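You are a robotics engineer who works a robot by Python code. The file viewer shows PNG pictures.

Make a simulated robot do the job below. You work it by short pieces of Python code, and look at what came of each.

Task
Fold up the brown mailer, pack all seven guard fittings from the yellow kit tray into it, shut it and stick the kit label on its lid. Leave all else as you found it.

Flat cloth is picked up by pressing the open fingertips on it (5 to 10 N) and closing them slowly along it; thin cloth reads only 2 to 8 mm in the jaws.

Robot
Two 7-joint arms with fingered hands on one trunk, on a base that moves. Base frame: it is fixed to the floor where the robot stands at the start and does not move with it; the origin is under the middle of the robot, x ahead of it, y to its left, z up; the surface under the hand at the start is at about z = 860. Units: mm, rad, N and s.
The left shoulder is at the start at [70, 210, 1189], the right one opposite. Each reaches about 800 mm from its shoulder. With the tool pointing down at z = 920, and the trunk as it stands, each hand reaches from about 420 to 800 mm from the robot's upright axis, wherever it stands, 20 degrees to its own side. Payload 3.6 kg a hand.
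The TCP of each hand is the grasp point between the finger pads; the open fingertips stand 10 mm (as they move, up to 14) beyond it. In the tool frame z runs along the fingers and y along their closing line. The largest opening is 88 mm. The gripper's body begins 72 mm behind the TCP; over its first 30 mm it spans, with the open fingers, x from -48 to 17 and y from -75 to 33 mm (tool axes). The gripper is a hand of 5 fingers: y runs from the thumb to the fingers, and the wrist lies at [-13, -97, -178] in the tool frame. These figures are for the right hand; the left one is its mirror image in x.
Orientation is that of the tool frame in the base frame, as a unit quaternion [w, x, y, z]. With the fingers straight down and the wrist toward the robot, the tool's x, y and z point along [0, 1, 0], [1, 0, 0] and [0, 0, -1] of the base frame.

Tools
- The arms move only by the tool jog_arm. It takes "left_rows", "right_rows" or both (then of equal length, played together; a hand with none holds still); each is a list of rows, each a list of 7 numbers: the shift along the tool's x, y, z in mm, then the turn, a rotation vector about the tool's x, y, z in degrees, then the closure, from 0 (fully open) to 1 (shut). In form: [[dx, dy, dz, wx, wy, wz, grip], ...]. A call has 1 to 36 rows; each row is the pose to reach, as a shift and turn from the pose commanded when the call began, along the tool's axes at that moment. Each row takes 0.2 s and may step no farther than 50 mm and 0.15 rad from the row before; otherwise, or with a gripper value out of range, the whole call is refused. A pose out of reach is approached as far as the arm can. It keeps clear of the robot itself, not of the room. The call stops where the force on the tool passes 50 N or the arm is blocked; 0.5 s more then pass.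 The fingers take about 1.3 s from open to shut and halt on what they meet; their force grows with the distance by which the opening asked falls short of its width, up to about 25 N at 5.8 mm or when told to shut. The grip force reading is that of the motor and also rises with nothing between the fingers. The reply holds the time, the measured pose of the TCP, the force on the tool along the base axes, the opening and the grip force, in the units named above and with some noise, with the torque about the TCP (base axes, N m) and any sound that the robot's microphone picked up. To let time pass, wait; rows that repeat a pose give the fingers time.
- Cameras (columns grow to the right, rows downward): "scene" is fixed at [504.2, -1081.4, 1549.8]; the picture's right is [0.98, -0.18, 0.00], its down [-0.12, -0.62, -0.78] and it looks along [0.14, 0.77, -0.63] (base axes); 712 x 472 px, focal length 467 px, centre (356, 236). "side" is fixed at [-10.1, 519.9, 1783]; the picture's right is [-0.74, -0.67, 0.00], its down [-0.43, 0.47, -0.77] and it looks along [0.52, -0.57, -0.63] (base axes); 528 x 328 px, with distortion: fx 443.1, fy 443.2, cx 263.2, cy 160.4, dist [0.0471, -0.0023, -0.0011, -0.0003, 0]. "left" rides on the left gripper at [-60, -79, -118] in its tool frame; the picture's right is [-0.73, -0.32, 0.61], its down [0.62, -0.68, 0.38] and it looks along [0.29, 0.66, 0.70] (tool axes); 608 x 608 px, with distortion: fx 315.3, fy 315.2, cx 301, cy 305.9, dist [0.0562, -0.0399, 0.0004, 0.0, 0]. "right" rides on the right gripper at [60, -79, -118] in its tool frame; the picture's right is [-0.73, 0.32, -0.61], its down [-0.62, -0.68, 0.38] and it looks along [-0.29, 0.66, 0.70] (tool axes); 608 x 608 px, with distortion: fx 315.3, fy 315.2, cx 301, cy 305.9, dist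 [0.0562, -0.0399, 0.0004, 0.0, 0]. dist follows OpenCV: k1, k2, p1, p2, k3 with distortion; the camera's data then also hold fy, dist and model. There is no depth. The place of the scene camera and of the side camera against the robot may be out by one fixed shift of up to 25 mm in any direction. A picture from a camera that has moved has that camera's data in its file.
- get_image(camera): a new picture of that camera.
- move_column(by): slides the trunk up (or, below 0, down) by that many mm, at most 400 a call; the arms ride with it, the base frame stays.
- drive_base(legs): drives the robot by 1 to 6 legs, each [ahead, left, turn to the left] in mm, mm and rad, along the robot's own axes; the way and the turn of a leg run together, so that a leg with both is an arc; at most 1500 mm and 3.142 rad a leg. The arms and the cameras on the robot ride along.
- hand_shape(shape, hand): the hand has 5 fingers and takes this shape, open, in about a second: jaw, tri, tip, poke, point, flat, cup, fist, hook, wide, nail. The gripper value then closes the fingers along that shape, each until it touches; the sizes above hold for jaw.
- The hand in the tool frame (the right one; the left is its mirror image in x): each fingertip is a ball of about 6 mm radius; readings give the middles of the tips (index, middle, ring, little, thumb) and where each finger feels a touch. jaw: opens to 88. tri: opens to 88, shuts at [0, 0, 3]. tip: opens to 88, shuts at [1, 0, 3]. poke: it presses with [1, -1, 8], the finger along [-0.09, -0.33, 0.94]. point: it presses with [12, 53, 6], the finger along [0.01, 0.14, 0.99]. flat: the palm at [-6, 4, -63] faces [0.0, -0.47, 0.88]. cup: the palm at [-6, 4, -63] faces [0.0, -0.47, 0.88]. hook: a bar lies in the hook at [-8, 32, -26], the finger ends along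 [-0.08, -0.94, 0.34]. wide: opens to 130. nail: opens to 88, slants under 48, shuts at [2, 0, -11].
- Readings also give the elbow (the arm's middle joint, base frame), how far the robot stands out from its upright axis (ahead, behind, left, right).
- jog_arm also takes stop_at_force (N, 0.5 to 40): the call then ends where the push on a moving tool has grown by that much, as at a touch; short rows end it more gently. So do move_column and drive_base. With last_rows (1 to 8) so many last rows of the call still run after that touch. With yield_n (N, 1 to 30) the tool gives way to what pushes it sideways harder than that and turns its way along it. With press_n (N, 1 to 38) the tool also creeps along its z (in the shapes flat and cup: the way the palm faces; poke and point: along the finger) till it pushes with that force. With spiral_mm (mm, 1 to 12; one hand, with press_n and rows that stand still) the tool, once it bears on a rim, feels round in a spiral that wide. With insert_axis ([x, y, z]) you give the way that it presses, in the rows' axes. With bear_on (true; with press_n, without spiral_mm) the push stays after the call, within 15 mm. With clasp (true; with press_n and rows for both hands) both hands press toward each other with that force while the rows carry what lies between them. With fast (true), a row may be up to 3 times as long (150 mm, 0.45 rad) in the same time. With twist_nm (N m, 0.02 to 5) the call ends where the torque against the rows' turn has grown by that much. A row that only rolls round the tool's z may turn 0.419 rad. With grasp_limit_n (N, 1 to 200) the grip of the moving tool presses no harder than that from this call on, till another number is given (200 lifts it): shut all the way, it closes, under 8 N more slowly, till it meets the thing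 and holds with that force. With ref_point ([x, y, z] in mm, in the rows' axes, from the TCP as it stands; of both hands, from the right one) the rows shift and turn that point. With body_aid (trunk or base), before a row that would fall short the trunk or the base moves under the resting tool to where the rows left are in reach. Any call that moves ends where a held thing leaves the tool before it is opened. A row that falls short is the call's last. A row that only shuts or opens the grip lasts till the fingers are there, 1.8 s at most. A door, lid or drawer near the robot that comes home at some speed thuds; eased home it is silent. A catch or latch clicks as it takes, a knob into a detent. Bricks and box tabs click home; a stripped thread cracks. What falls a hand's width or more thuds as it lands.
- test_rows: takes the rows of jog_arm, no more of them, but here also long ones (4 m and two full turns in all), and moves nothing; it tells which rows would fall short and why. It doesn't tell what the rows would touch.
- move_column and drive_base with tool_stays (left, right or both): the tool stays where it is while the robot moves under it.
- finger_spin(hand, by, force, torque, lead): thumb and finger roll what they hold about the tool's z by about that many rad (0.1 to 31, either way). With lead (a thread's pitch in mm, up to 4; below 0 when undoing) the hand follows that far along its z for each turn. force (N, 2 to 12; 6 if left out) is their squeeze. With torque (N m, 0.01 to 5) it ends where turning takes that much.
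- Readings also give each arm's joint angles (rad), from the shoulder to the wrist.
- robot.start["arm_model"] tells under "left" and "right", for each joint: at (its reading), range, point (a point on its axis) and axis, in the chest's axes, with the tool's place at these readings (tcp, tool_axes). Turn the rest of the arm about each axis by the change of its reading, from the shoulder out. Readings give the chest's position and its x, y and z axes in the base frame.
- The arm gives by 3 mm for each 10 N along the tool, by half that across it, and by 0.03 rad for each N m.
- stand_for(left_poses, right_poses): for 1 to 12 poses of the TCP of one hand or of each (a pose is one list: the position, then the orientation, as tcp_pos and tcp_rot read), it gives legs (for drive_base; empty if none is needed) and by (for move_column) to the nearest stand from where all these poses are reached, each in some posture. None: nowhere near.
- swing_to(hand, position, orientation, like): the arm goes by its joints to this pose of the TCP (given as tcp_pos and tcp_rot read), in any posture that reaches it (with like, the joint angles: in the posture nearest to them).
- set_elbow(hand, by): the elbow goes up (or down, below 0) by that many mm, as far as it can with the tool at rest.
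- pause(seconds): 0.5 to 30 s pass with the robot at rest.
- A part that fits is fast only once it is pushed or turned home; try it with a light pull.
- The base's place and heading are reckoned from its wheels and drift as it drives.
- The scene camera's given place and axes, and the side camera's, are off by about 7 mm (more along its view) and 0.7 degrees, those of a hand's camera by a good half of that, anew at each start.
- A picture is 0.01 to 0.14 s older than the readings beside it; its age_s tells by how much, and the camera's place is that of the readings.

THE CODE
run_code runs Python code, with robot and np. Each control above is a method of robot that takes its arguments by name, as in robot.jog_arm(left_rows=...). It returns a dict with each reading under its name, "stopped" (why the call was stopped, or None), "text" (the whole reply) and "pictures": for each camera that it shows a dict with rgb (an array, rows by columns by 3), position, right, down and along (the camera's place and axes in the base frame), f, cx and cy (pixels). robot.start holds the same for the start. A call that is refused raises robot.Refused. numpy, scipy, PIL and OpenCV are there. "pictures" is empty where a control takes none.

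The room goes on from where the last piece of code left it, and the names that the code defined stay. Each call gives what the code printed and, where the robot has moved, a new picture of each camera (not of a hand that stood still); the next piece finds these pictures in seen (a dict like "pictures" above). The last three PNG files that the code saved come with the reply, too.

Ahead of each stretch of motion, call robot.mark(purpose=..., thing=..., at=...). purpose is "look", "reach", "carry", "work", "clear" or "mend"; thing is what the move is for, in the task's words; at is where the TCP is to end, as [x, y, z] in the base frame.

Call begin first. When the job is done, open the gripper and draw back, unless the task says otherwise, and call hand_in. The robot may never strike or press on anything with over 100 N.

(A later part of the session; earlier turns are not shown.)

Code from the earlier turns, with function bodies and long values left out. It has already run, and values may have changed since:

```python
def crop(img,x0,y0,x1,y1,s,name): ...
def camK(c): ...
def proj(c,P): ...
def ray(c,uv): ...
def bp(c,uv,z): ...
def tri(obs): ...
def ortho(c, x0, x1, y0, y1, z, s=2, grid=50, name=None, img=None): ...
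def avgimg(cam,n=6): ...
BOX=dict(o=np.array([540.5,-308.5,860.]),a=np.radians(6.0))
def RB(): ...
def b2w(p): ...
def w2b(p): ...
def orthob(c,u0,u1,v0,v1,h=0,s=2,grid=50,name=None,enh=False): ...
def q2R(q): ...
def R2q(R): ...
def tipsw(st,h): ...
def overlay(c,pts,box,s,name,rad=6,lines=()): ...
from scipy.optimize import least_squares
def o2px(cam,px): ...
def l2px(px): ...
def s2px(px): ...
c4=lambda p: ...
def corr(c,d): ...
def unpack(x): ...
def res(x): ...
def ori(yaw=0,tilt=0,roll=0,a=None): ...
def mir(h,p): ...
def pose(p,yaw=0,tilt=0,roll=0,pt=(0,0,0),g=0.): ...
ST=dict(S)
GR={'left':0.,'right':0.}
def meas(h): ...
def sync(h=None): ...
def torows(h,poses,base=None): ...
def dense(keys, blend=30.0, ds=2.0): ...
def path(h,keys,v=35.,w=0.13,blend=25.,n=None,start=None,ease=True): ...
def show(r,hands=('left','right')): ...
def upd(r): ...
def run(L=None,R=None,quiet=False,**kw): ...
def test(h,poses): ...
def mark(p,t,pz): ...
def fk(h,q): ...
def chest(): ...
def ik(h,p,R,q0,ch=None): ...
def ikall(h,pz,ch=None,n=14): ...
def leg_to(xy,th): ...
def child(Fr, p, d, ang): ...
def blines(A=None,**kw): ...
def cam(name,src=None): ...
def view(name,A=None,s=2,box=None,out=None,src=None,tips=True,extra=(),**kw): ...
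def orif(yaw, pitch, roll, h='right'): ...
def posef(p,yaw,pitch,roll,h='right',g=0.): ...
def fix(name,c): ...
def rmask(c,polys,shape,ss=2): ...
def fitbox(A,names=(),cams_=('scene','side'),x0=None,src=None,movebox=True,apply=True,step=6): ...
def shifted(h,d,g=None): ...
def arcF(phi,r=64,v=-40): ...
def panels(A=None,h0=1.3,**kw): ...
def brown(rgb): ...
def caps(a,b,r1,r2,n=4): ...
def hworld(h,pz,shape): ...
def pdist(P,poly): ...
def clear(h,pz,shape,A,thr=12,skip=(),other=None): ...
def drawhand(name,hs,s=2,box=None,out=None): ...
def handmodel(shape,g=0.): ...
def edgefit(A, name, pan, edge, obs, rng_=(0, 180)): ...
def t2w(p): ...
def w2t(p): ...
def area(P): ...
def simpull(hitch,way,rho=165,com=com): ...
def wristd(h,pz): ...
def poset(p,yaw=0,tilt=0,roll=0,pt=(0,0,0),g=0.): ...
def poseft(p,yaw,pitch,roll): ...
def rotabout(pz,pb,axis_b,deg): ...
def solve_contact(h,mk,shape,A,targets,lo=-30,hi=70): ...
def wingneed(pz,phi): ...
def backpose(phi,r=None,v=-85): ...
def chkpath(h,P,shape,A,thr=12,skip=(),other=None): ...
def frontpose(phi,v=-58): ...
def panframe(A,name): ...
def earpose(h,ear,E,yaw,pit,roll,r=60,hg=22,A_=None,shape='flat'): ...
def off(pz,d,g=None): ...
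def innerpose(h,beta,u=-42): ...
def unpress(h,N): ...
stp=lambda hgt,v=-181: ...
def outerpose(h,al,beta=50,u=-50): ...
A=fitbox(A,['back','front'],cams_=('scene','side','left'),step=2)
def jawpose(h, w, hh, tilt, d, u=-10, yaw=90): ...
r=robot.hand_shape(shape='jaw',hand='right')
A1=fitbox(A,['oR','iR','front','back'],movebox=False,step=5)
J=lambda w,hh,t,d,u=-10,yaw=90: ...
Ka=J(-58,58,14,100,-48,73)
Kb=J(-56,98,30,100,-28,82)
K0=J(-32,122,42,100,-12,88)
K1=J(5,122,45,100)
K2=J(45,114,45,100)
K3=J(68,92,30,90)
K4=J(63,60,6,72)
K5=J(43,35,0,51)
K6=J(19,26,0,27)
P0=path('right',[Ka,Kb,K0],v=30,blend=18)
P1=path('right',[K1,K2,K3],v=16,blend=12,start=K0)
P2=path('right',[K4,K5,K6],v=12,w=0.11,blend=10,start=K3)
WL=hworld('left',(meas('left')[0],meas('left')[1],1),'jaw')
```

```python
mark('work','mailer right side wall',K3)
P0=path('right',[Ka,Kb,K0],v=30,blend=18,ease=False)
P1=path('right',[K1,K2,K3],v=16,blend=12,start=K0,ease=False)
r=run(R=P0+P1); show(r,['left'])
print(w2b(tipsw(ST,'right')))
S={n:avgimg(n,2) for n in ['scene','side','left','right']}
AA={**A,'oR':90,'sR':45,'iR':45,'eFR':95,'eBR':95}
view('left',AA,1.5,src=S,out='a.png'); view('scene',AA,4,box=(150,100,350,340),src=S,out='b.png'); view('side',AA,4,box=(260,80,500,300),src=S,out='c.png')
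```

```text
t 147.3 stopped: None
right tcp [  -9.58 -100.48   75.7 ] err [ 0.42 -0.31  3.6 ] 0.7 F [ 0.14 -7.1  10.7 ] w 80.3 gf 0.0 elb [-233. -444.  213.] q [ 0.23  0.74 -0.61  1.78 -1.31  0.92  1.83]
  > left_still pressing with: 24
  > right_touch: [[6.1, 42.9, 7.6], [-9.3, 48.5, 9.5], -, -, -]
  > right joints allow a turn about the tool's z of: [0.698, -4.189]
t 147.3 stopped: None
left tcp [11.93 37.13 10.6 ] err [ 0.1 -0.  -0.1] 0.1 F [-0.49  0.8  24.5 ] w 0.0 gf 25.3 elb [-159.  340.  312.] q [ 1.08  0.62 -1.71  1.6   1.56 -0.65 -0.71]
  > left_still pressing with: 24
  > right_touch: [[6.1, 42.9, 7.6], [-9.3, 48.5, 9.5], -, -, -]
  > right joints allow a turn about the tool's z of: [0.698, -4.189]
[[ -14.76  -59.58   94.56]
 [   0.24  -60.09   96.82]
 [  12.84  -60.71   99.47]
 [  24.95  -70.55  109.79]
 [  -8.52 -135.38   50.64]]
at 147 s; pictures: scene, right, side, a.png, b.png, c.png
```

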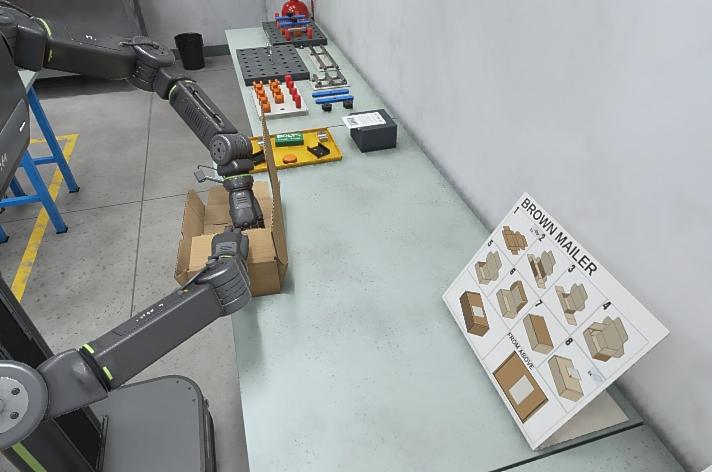

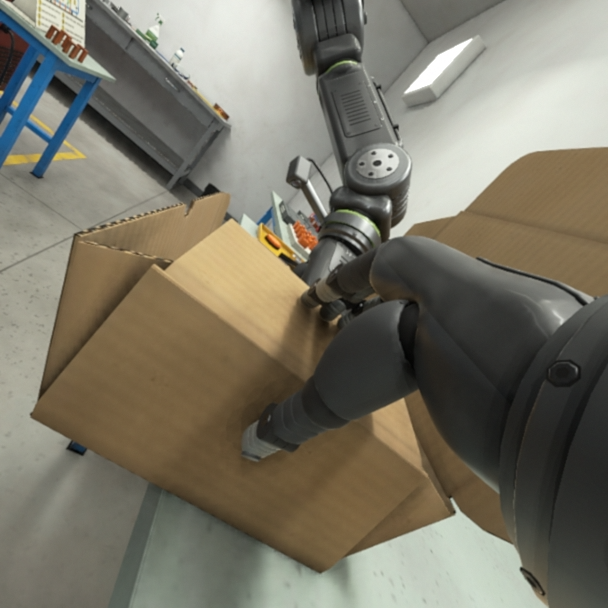

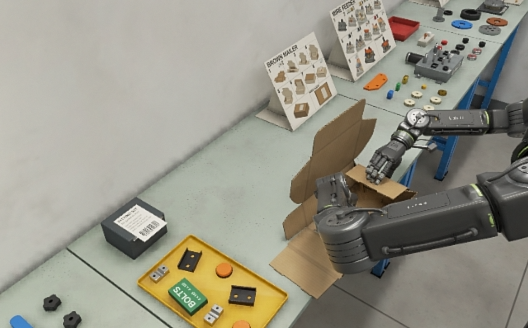

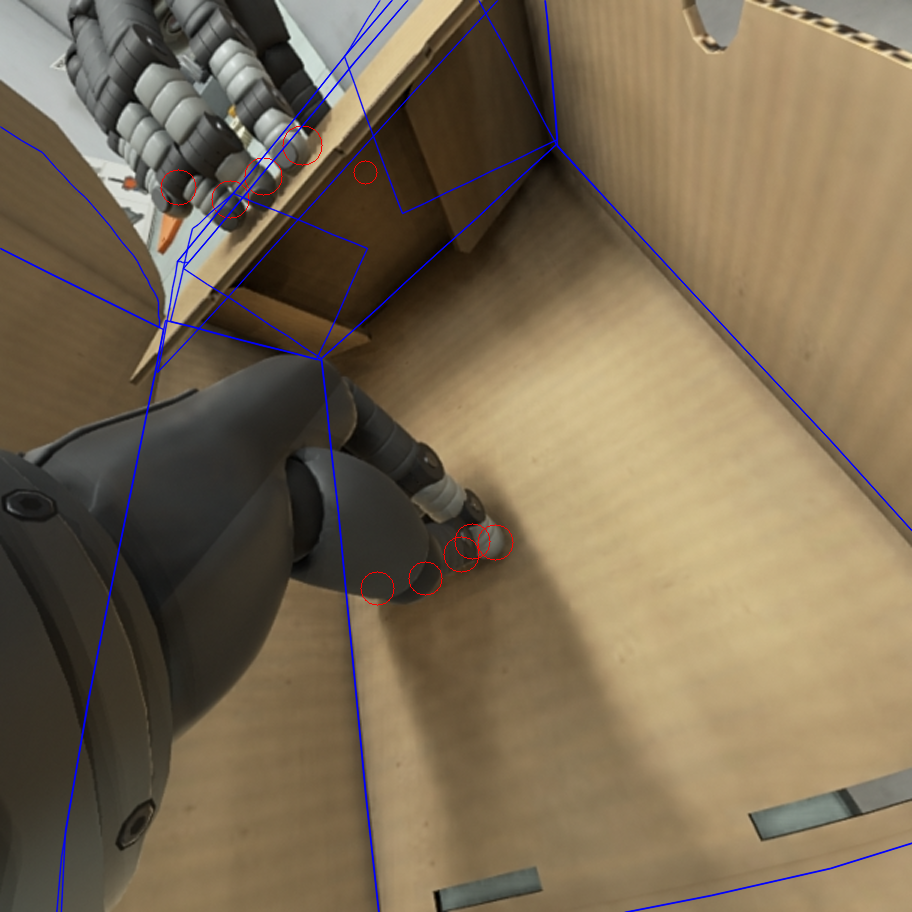

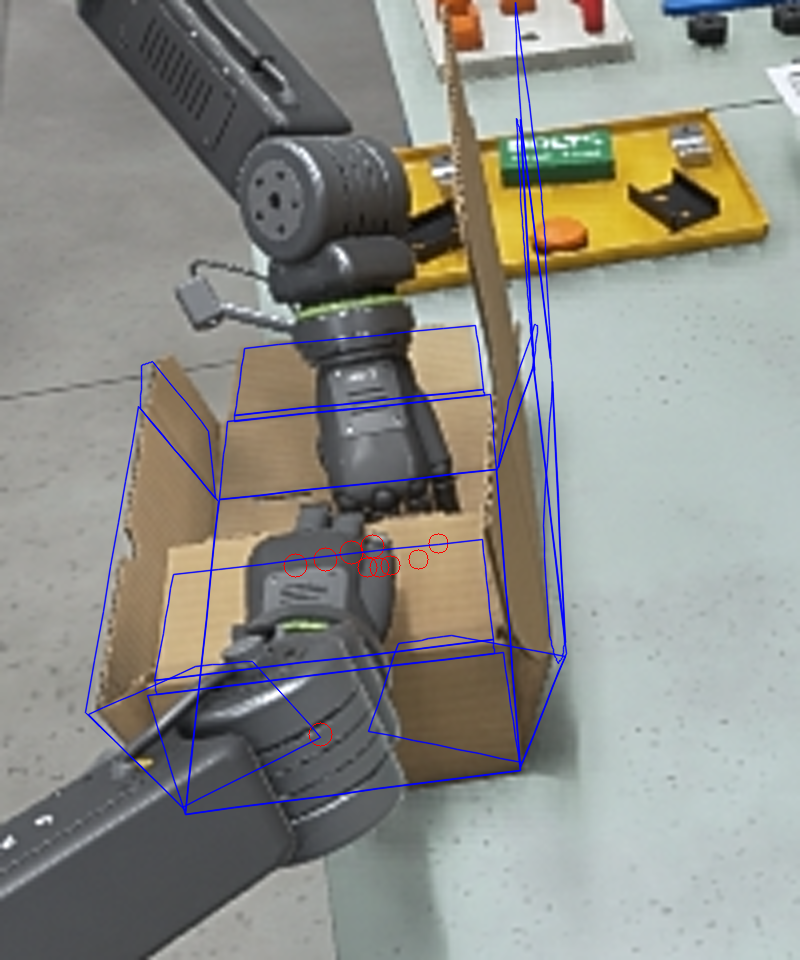

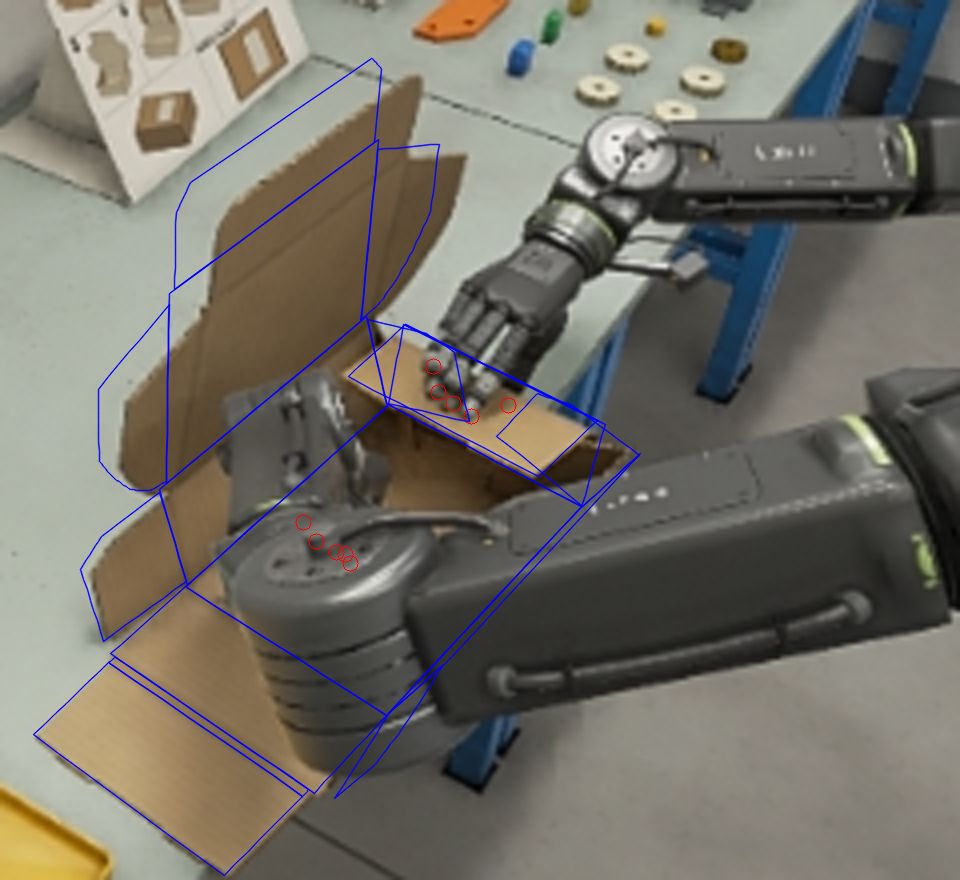

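```python
S={n:avgimg(n,6) for n in ['scene','side','left','right']}
im=S['left']['rgb'].astype(float); im=np.clip(255*(im/255)**0.6,0,255).astype(np.uint8)
crop(im,60,0,420,290,3,'a.png')
crop(S['right']['rgb'],0,140,480,600,2,'b.png')
crop(S['side']['rgb'],320,140,440,240,8,'c.png')
print(ST['right_contact_force'],ST['right_touch'])
```

```text
[0.2, -7.1, 10.7] [[6.1, 42.9, 7.6], [-9.3, 48.5, 9.5], None, None, None]
at 147 s; pictures: a.png, b.png, c.png
```

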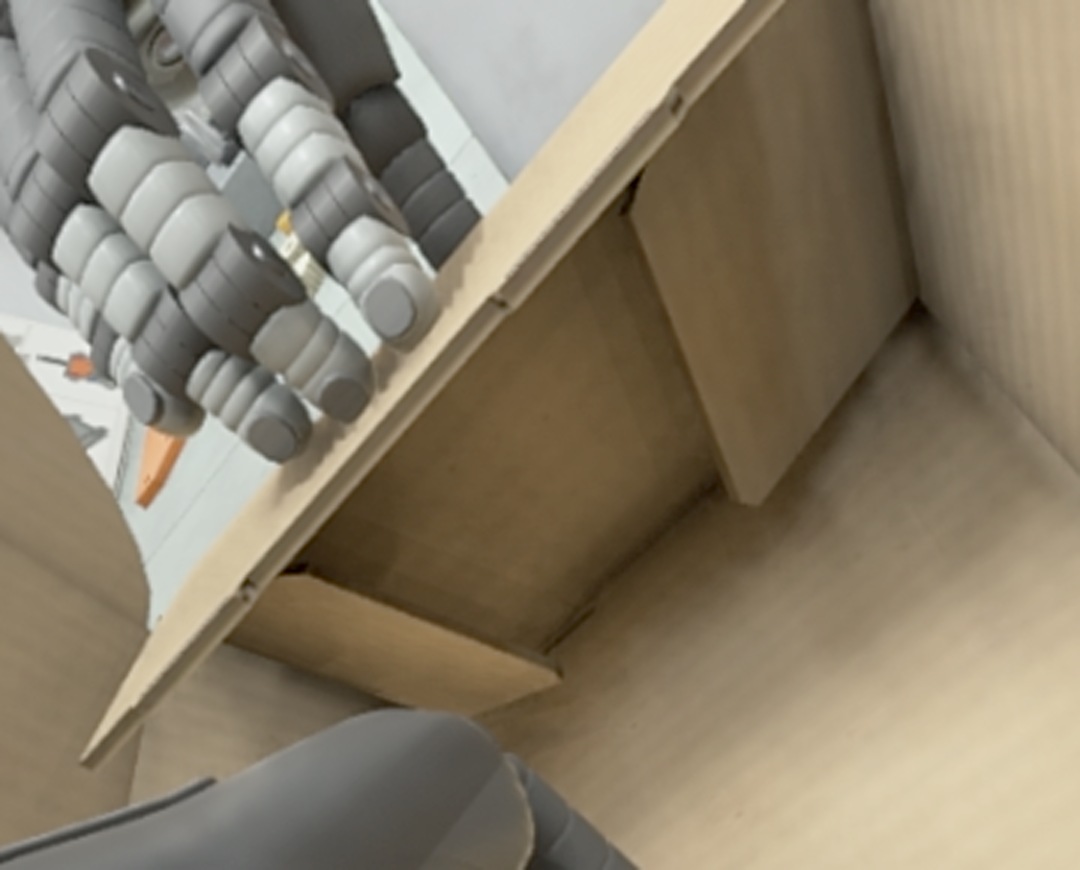

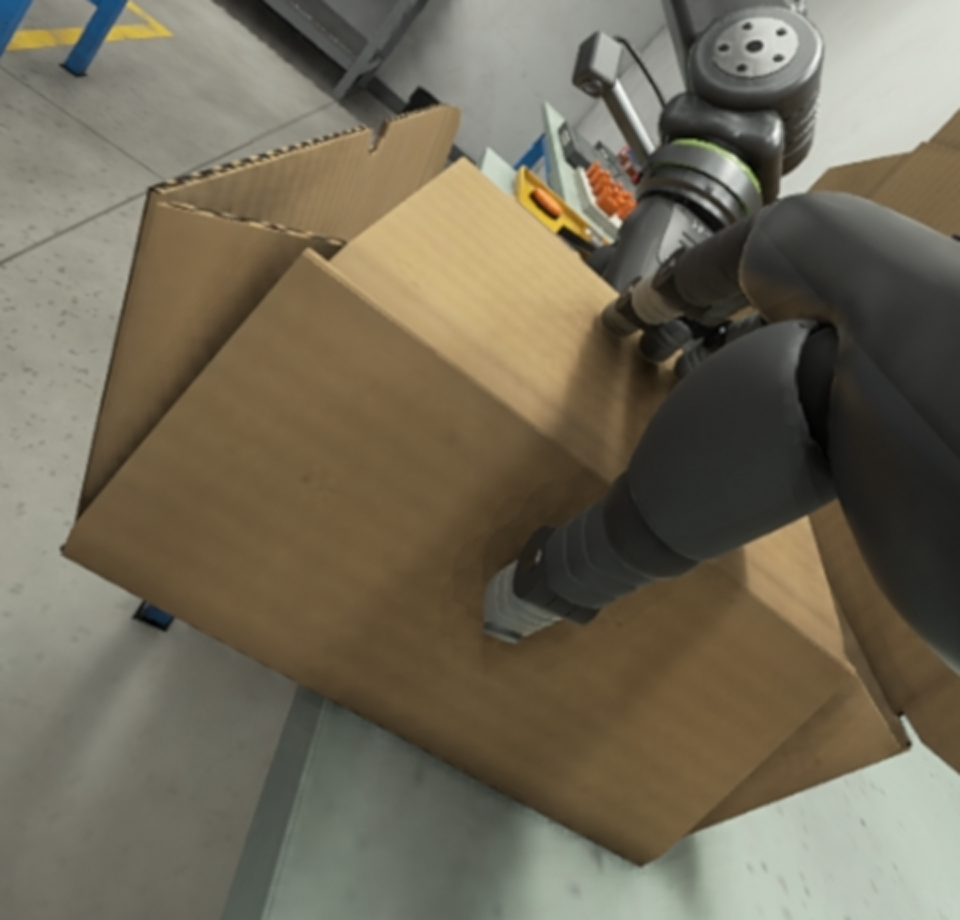

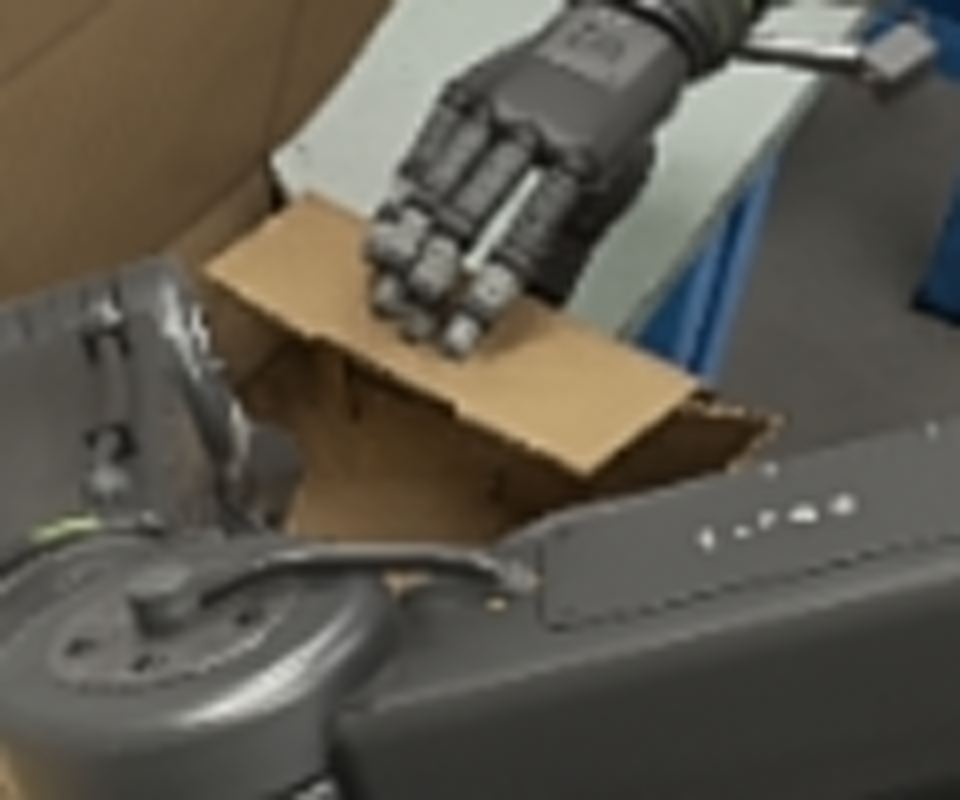

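```python
def fitpts(A,names,obs,src,x0=None,movebox=False):
    cs={k:cam(k,src) for k in set(o[0] for o in obs)}
    o0,a0=BOX['o'].copy(),BOX['a']; Rb=RB()
    def setx(x):
        if movebox: BOX['o']=o0+Rb@[x[0],x[1],0]; BOX['a']=a0+np.radians(x[2]); x=x[3:]
        return {**A,**dict(zip(names,x))}
    def f(x):
        PN=panels(setx(x)); return np.concatenate([proj(cs[c],b2w(PN[n][i] if np.isscalar(i) else np.array(i[0])@PN[n][list(i[1])]))-np.array(uv) for c,n,i,uv in obs])
    s=least_squares(f,np.r_[[0,0,0] if movebox else [],x0 if x0 is not None else [A.get(k,0) for k in names]].astype(float),loss='soft_l1',f_scale=3)
    AA=setx(s.x); print(dict(zip((['du','dv','da'] if movebox else [])+list(names),s.x.round(1)))); print(s.fun.reshape(-1,2).round(1).tolist())
    return AA
PN=panels({**A,'oR':90,'sR':45,'iR':45})
for k in ('front','back','oR','iR','eFR','eBR'): print(k,PN[k].round().tolist())
```

```text
front [[-82.0, 126.0, 1.0], [-112.0, 126.0, 75.0], [-112.0, -126.0, 75.0], [-82.0, -126.0, 1.0]]
back [[82.0, -126.0, 1.0], [112.0, -126.0, 75.0], [112.0, 126.0, 75.0], [82.0, 126.0, 1.0]]
oR [[-82.0, -128.0, 1.0], [-82.0, -128.0, 82.0], [82.0, -128.0, 82.0], [82.0, -128.0, 1.0]]
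iR [[-78.0, -123.0, 87.0], [-76.0, -46.0, 87.0], [76.0, -46.0, 87.0], [78.0, -123.0, 87.0]]
eFR [[-83.0, -126.0, 4.0], [-13.0, -143.0, 32.0], [-35.0, -143.0, 87.0], [-60.0, -138.0, 90.0], [-111.0, -126.0, 73.0]]
eBR [[83.0, -126.0, 4.0], [13.0, -143.0, 32.0], [35.0, -143.0, 87.0], [60.0, -138.0, 90.0], [111.0, -126.0, 73.0]]
at 147 s; pictures: none, as the robot has not moved
```

```python
obs=[('left','eFR',1,(310.7,167.7)),('left','eFR',2,(269.3,71)),('left','eBR',1,(246.7,226)),('left','eBR',2,(161.7,190.7)),('left','iR',2,(89,254.3)),
('right','oR',1,(154,265)),('right','oR',2,(425,472.5)),('right','iR',1,(232.5,219)),('right','front',2,(76,235)),('right','back',1,(454,512.5)),('right','oR',0,(32,415)),('right','oR',3,(322,572))]
A2=fitpts(A,['front','back','eFR','eBR','oR','sR','iR'],obs,S,x0=[75,75,115,125,93,45,45])
PN=panels(A2)
for k in ('oR','iR','eFR','eBR'): print(k,PN[k].round().tolist())
view('left',A2,2.5,box=(60,0,420,290),src=S,out='a.png'); view('right',A2,2,box=(0,140,480,600),src=S,out='b.png')
```

```text
{'front': np.float64(73.8), 'back': np.float64(75.0), 'eFR': np.float64(130.9), 'eBR': np.float64(131.7), 'oR': np.float64(103.3), 'sR': np.float64(-32.4), 'iR': np.float64(102.4)}
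[[0.1, 5.5], [-0.6, -2.4], [5.1, 2.0], [0.5, -0.8], [-5.0, 0.3], [5.1, 9.3], [-3.4, 3.3], [-2.4, 7.7], [-0.8, 15.3], [1.8, 14.1], [-5.0, 12.6], [-1.3, 13.0]]
oR [[-82.0, -128.0, 1.0], [-82.0, -109.0, 80.0], [82.0, -109.0, 80.0], [82.0, -128.0, 1.0]]
iR [[-78.0, -111.0, 86.0], [-76.0, -34.0, 95.0], [76.0, -34.0, 95.0], [78.0, -111.0, 86.0]]
eFR [[-83.0, -126.0, 4.0], [-27.0, -75.0, 20.0], [-43.0, -75.0, 77.0], [-63.0, -89.0, 84.0], [-103.0, -126.0, 75.0]]
eBR [[83.0, -126.0, 4.0], [27.0, -74.0, 19.0], [42.0, -74.0, 76.0], [62.0, -89.0, 83.0], [102.0, -126.0, 76.0]]
at 147 s; pictures: a.png, b.png
```

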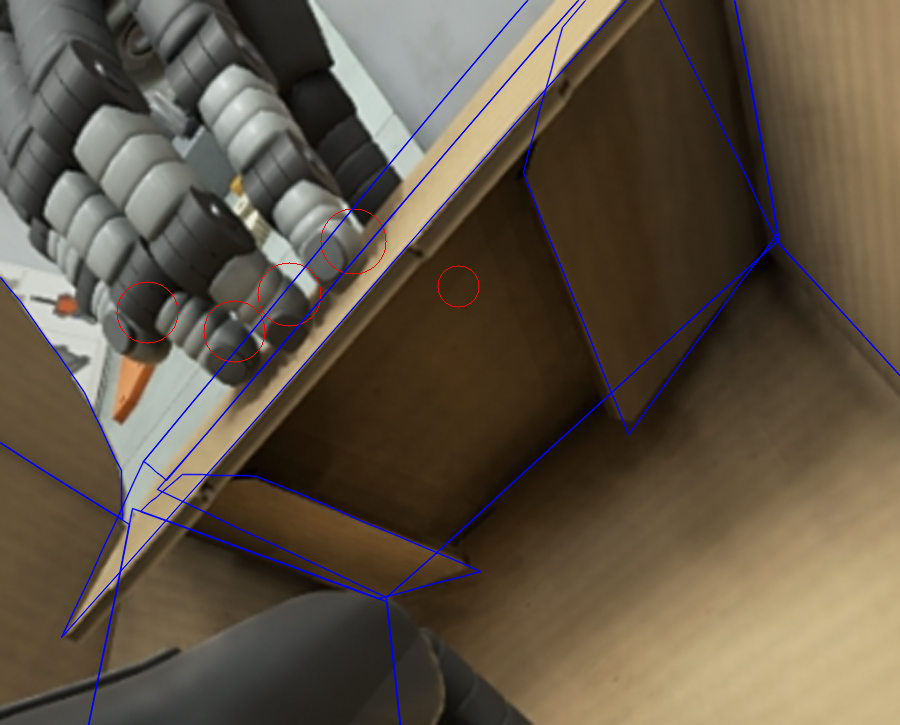

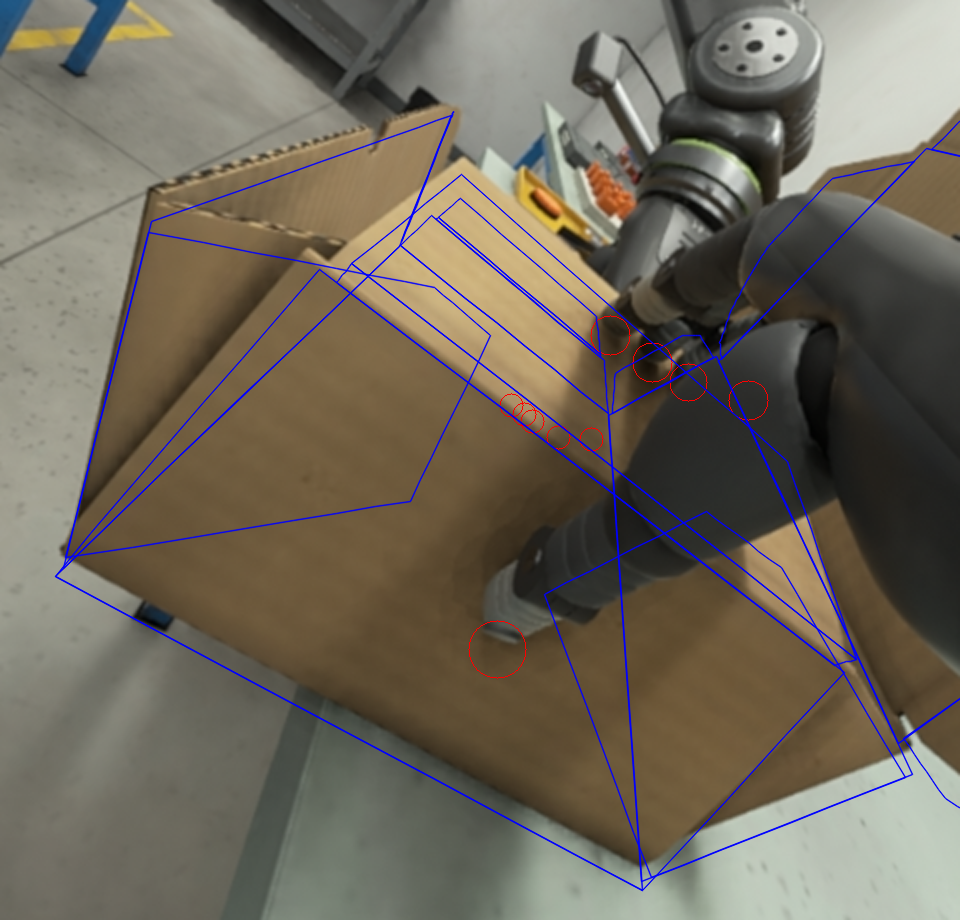

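```python
K3b=J(34,88,28,90)
mark('work','mailer right inner wall',K3b)
r=run(R=path('right',[K3b],v=9,ease=False))
print(w2b(tipsw(ST,'right')))
S={n:avgimg(n,4) for n in ['scene','side','left','right']}
def gam(im,g=0.6): return np.clip(255*(im/255.)**g,0,255).astype(np.uint8)
crop(gam(S['left']['rgb']),60,0,420,290,3,'a.png'); crop(S['scene']['rgb'],150,100,350,340,4,'b.png')
```

```text
t 148.8 stopped: None
right tcp [  -8.76 -131.79   73.4 ] err [1.24 3.05 3.88] 0.7 F [0.21 1.5  9.1 ] w 77.1 gf 0.0 elb [-235. -462.  226.] q [ 0.19  0.81 -0.57  1.79 -1.26  0.94  1.8 ]
  > left_still pressing with: 24
  > right_touch: [[4.3, 44.1, 7.5], [-7.7, 50.7, 8.2], -, -, -]
  > right joints allow a turn about the tool's z of: [0.698, -4.189]
[[ -12.78  -90.07   93.39]
 [   0.32  -88.06   94.9 ]
 [  13.8   -91.27   95.73]
 [  27.04 -100.18  105.97]
 [  -8.82 -171.56   50.24]]
at 149 s; pictures: scene, right, side, a.png, b.png
```

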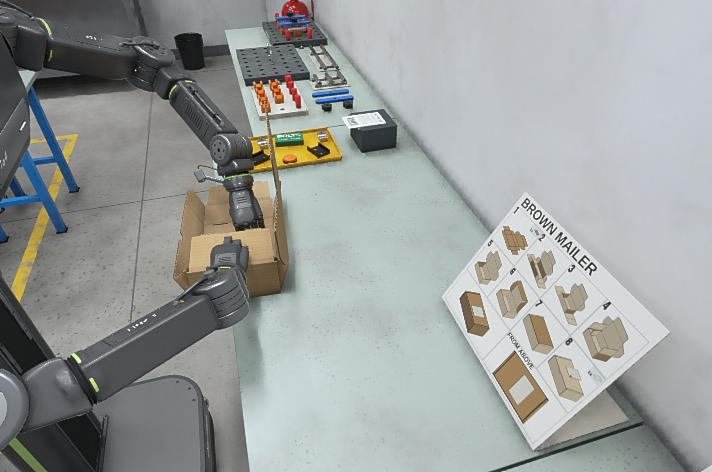

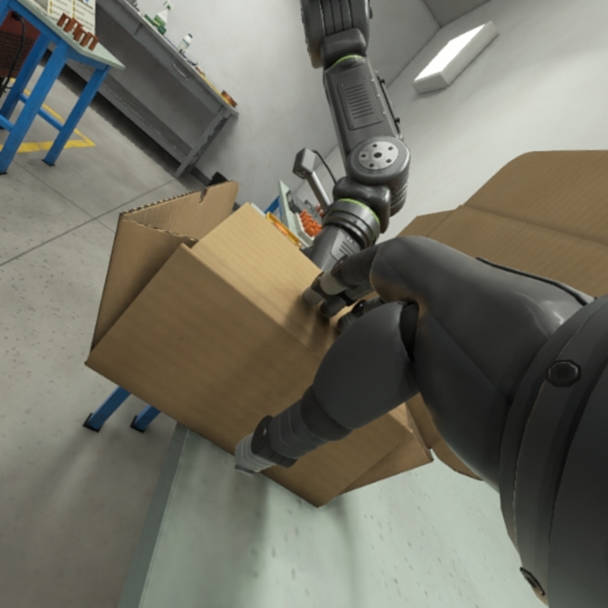

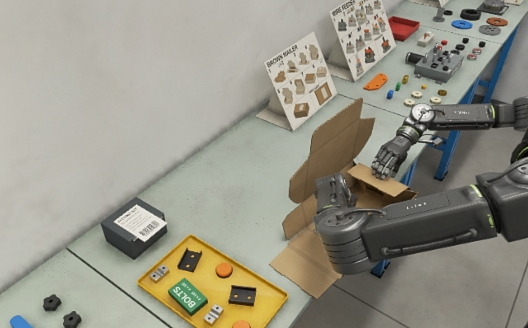

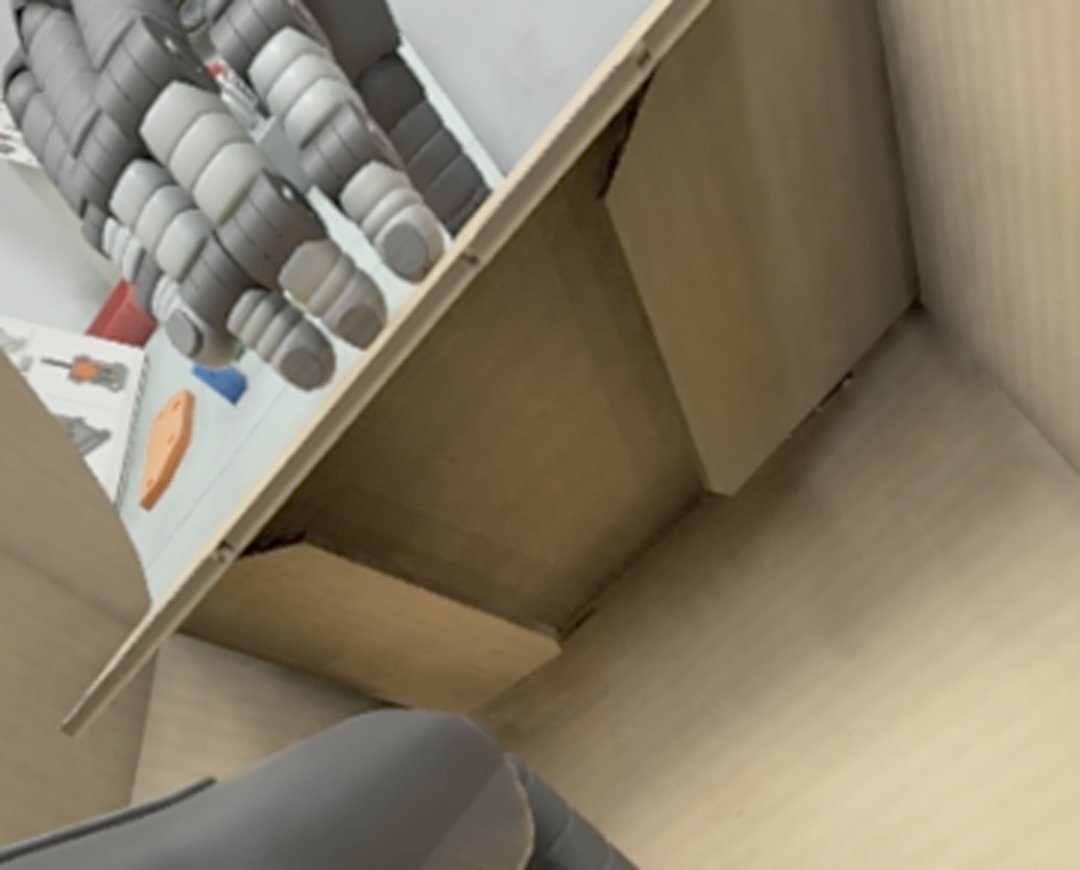

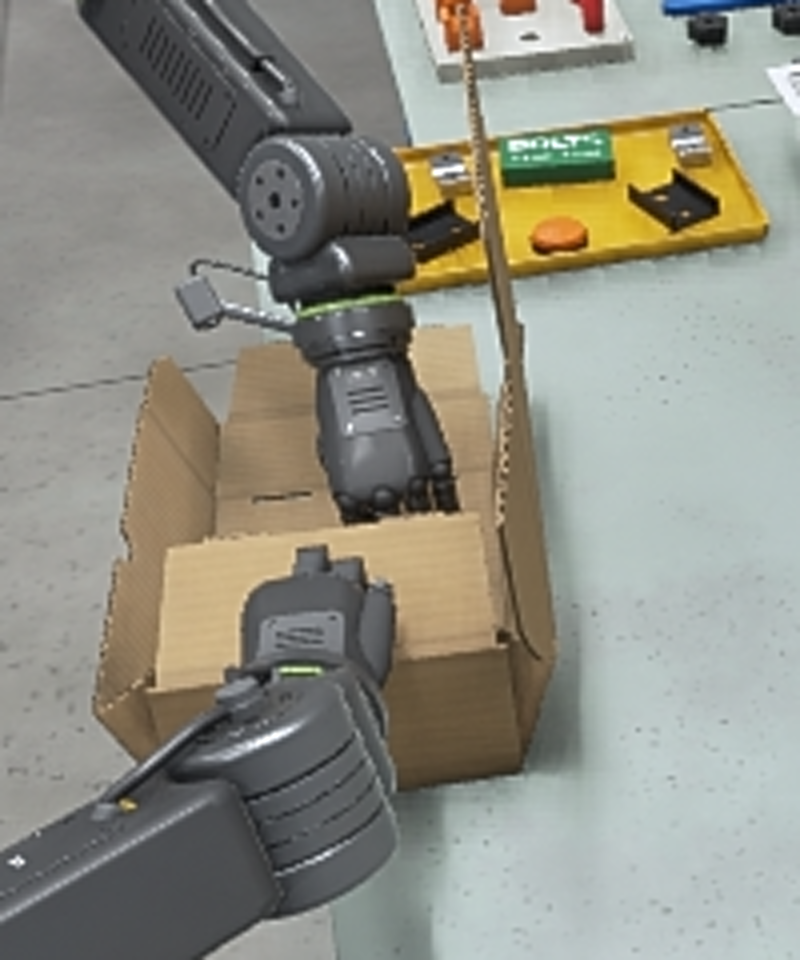

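```python
c3=lambda x,y:(x/3+60-0.33,y/3-0.33)
crop(S['right']['rgb'],60,160,460,520,2.5,'b.png')
obs=[('left','eFR',1,c3(728,494)),('left','eFR',2,c3(606,200)),('left','eBR',1,c3(560,648)),('left','eBR',2,c3(303,541)),('left','iR',2,c3(66,730)),('left','base',0,c3(920,300)),('left','back',1,c3(150,607)),
('right','oR',1,(183,244)),('right','iR',1,(248,202)),('right','front',2,(120,213)),('right','back',1,(432,461)),('right','oR',0,(85,363)),('right','oR',3,(319,506))]
A2=fitpts(A,['front','back','eFR','eBR','oR','sR','iR'],obs,S,x0=[75,75,115,125,93,45,45])
PN=panels(A2)
for k in ('oR','iR','eFR','eBR'): print(k,PN[k].round().tolist())
view('left',A2,2.5,box=(60,0,420,290),src=S,out='a.png'); view('right',A2,2.5,box=(60,160,460,520),src=S,out='c.png')
```

```text
{'front': np.float64(71.9), 'back': np.float64(73.4), 'eFR': np.float64(126.1), 'eBR': np.float64(127.0), 'oR': np.float64(96.8), 'sR': np.float64(15.6), 'iR': np.float64(59.3)}
[[-0.3, 3.9], [-0.3, -4.6], [5.4, 1.7], [0.8, -0.7], [-2.8, 0.1], [3.8, -3.9], [3.1, 2.3], [1.4, 2.8], [-2.4, 3.7], [0.4, 6.1], [2.2, 5.2], [-2.7, 4.8], [-0.5, 7.1]]
oR [[-82.0, -128.0, 1.0], [-82.0, -118.0, 82.0], [82.0, -118.0, 82.0], [82.0, -128.0, 1.0]]
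iR [[-78.0, -116.0, 88.0], [-76.0, -39.0, 99.0], [76.0, -39.0, 99.0], [78.0, -116.0, 88.0]]
eFR [[-83.0, -126.0, 4.0], [-23.0, -80.0, 24.0], [-42.0, -80.0, 80.0], [-63.0, -93.0, 85.0], [-106.0, -126.0, 74.0]]
eBR [[83.0, -126.0, 4.0], [23.0, -79.0, 22.0], [40.0, -79.0, 78.0], [61.0, -92.0, 85.0], [104.0, -126.0, 75.0]]
at 149 s; pictures: b.png, a.png, c.png
```

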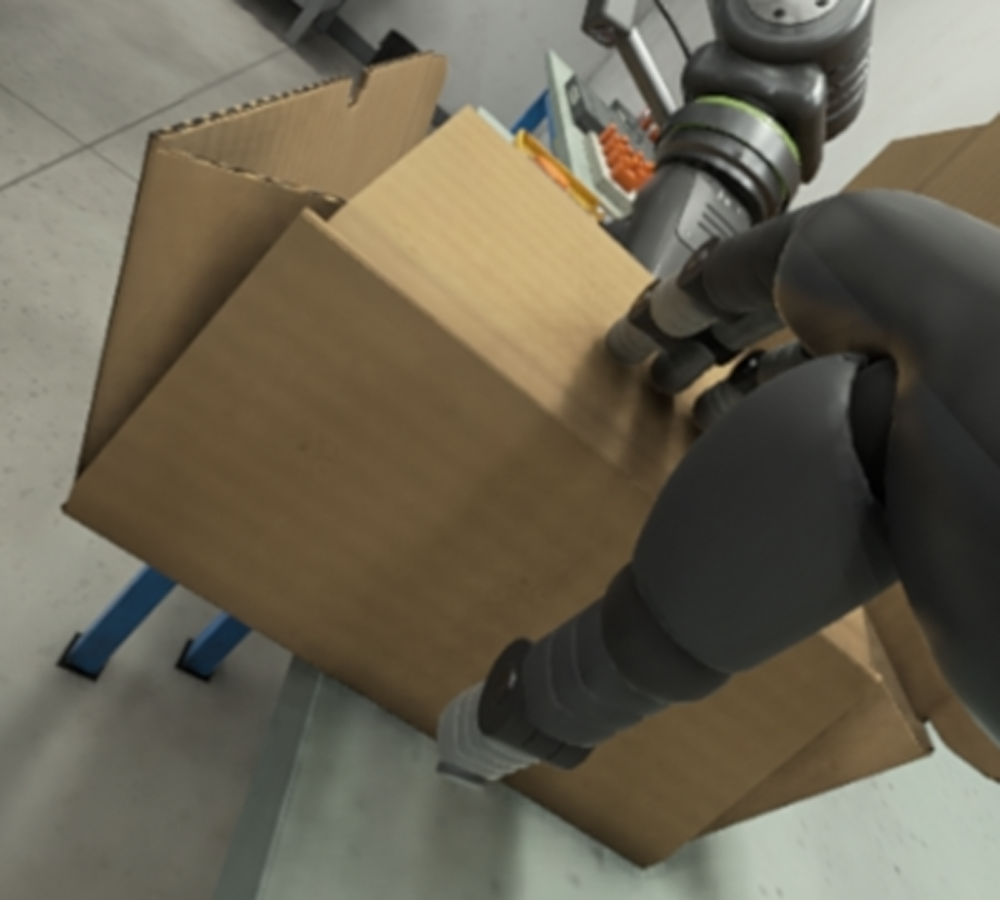

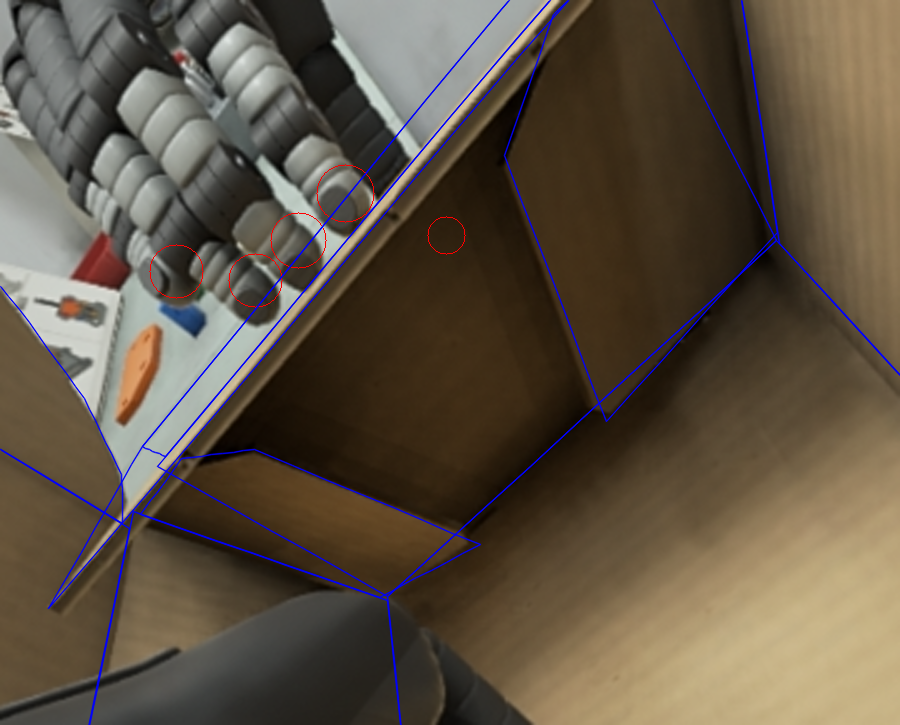

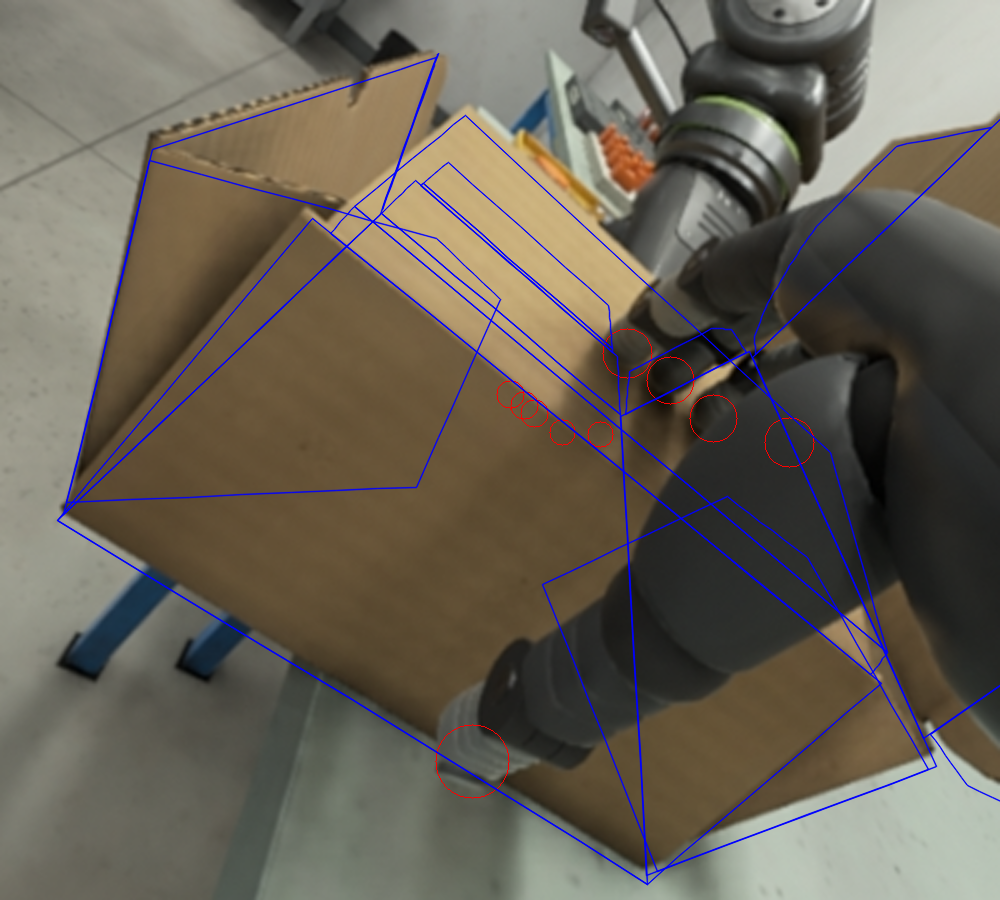

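```python
Kr=J(-6,132,40,100)
mark('mend','mailer right ears',Kr)
r=run(R=path('right',[J(5,98,32,96),Kr],v=16,blend=12,ease=False))
print(w2b(tipsw(ST,'right')))
S={n:avgimg(n,4) for n in ['scene','side','left','right']}
crop(gam(S['left']['rgb']),60,0,420,290,3,'a.png'); crop(S['scene']['rgb'],150,100,350,340,4,'b.png')
```

```text
t 150.9 stopped: None
right tcp [  -6.13 -173.32  101.6 ] err [ 3.87  0.61 -0.56] 0.3 F [-0.4  0.5  0.7] w 87.5 gf 0.0 elb [-260. -476.  230.] q [ 0.08  0.84 -0.4   1.71 -0.96  1.08  1.56]
  > left_still pressing with: 24
  > right_touch: [-, [-6.2, 51.4, 10.0], -, -, -]
  > right joints allow a turn about the tool's z of: [0.873, -4.189]
[[ -10.8  -134.72  132.15]
 [   2.81 -133.61  131.6 ]
 [  17.39 -135.11  133.84]
 [  30.2  -146.89  145.33]
 [  -6.44 -210.54   68.65]]
at 151 s; pictures: scene, right, side, a.png, b.png
```

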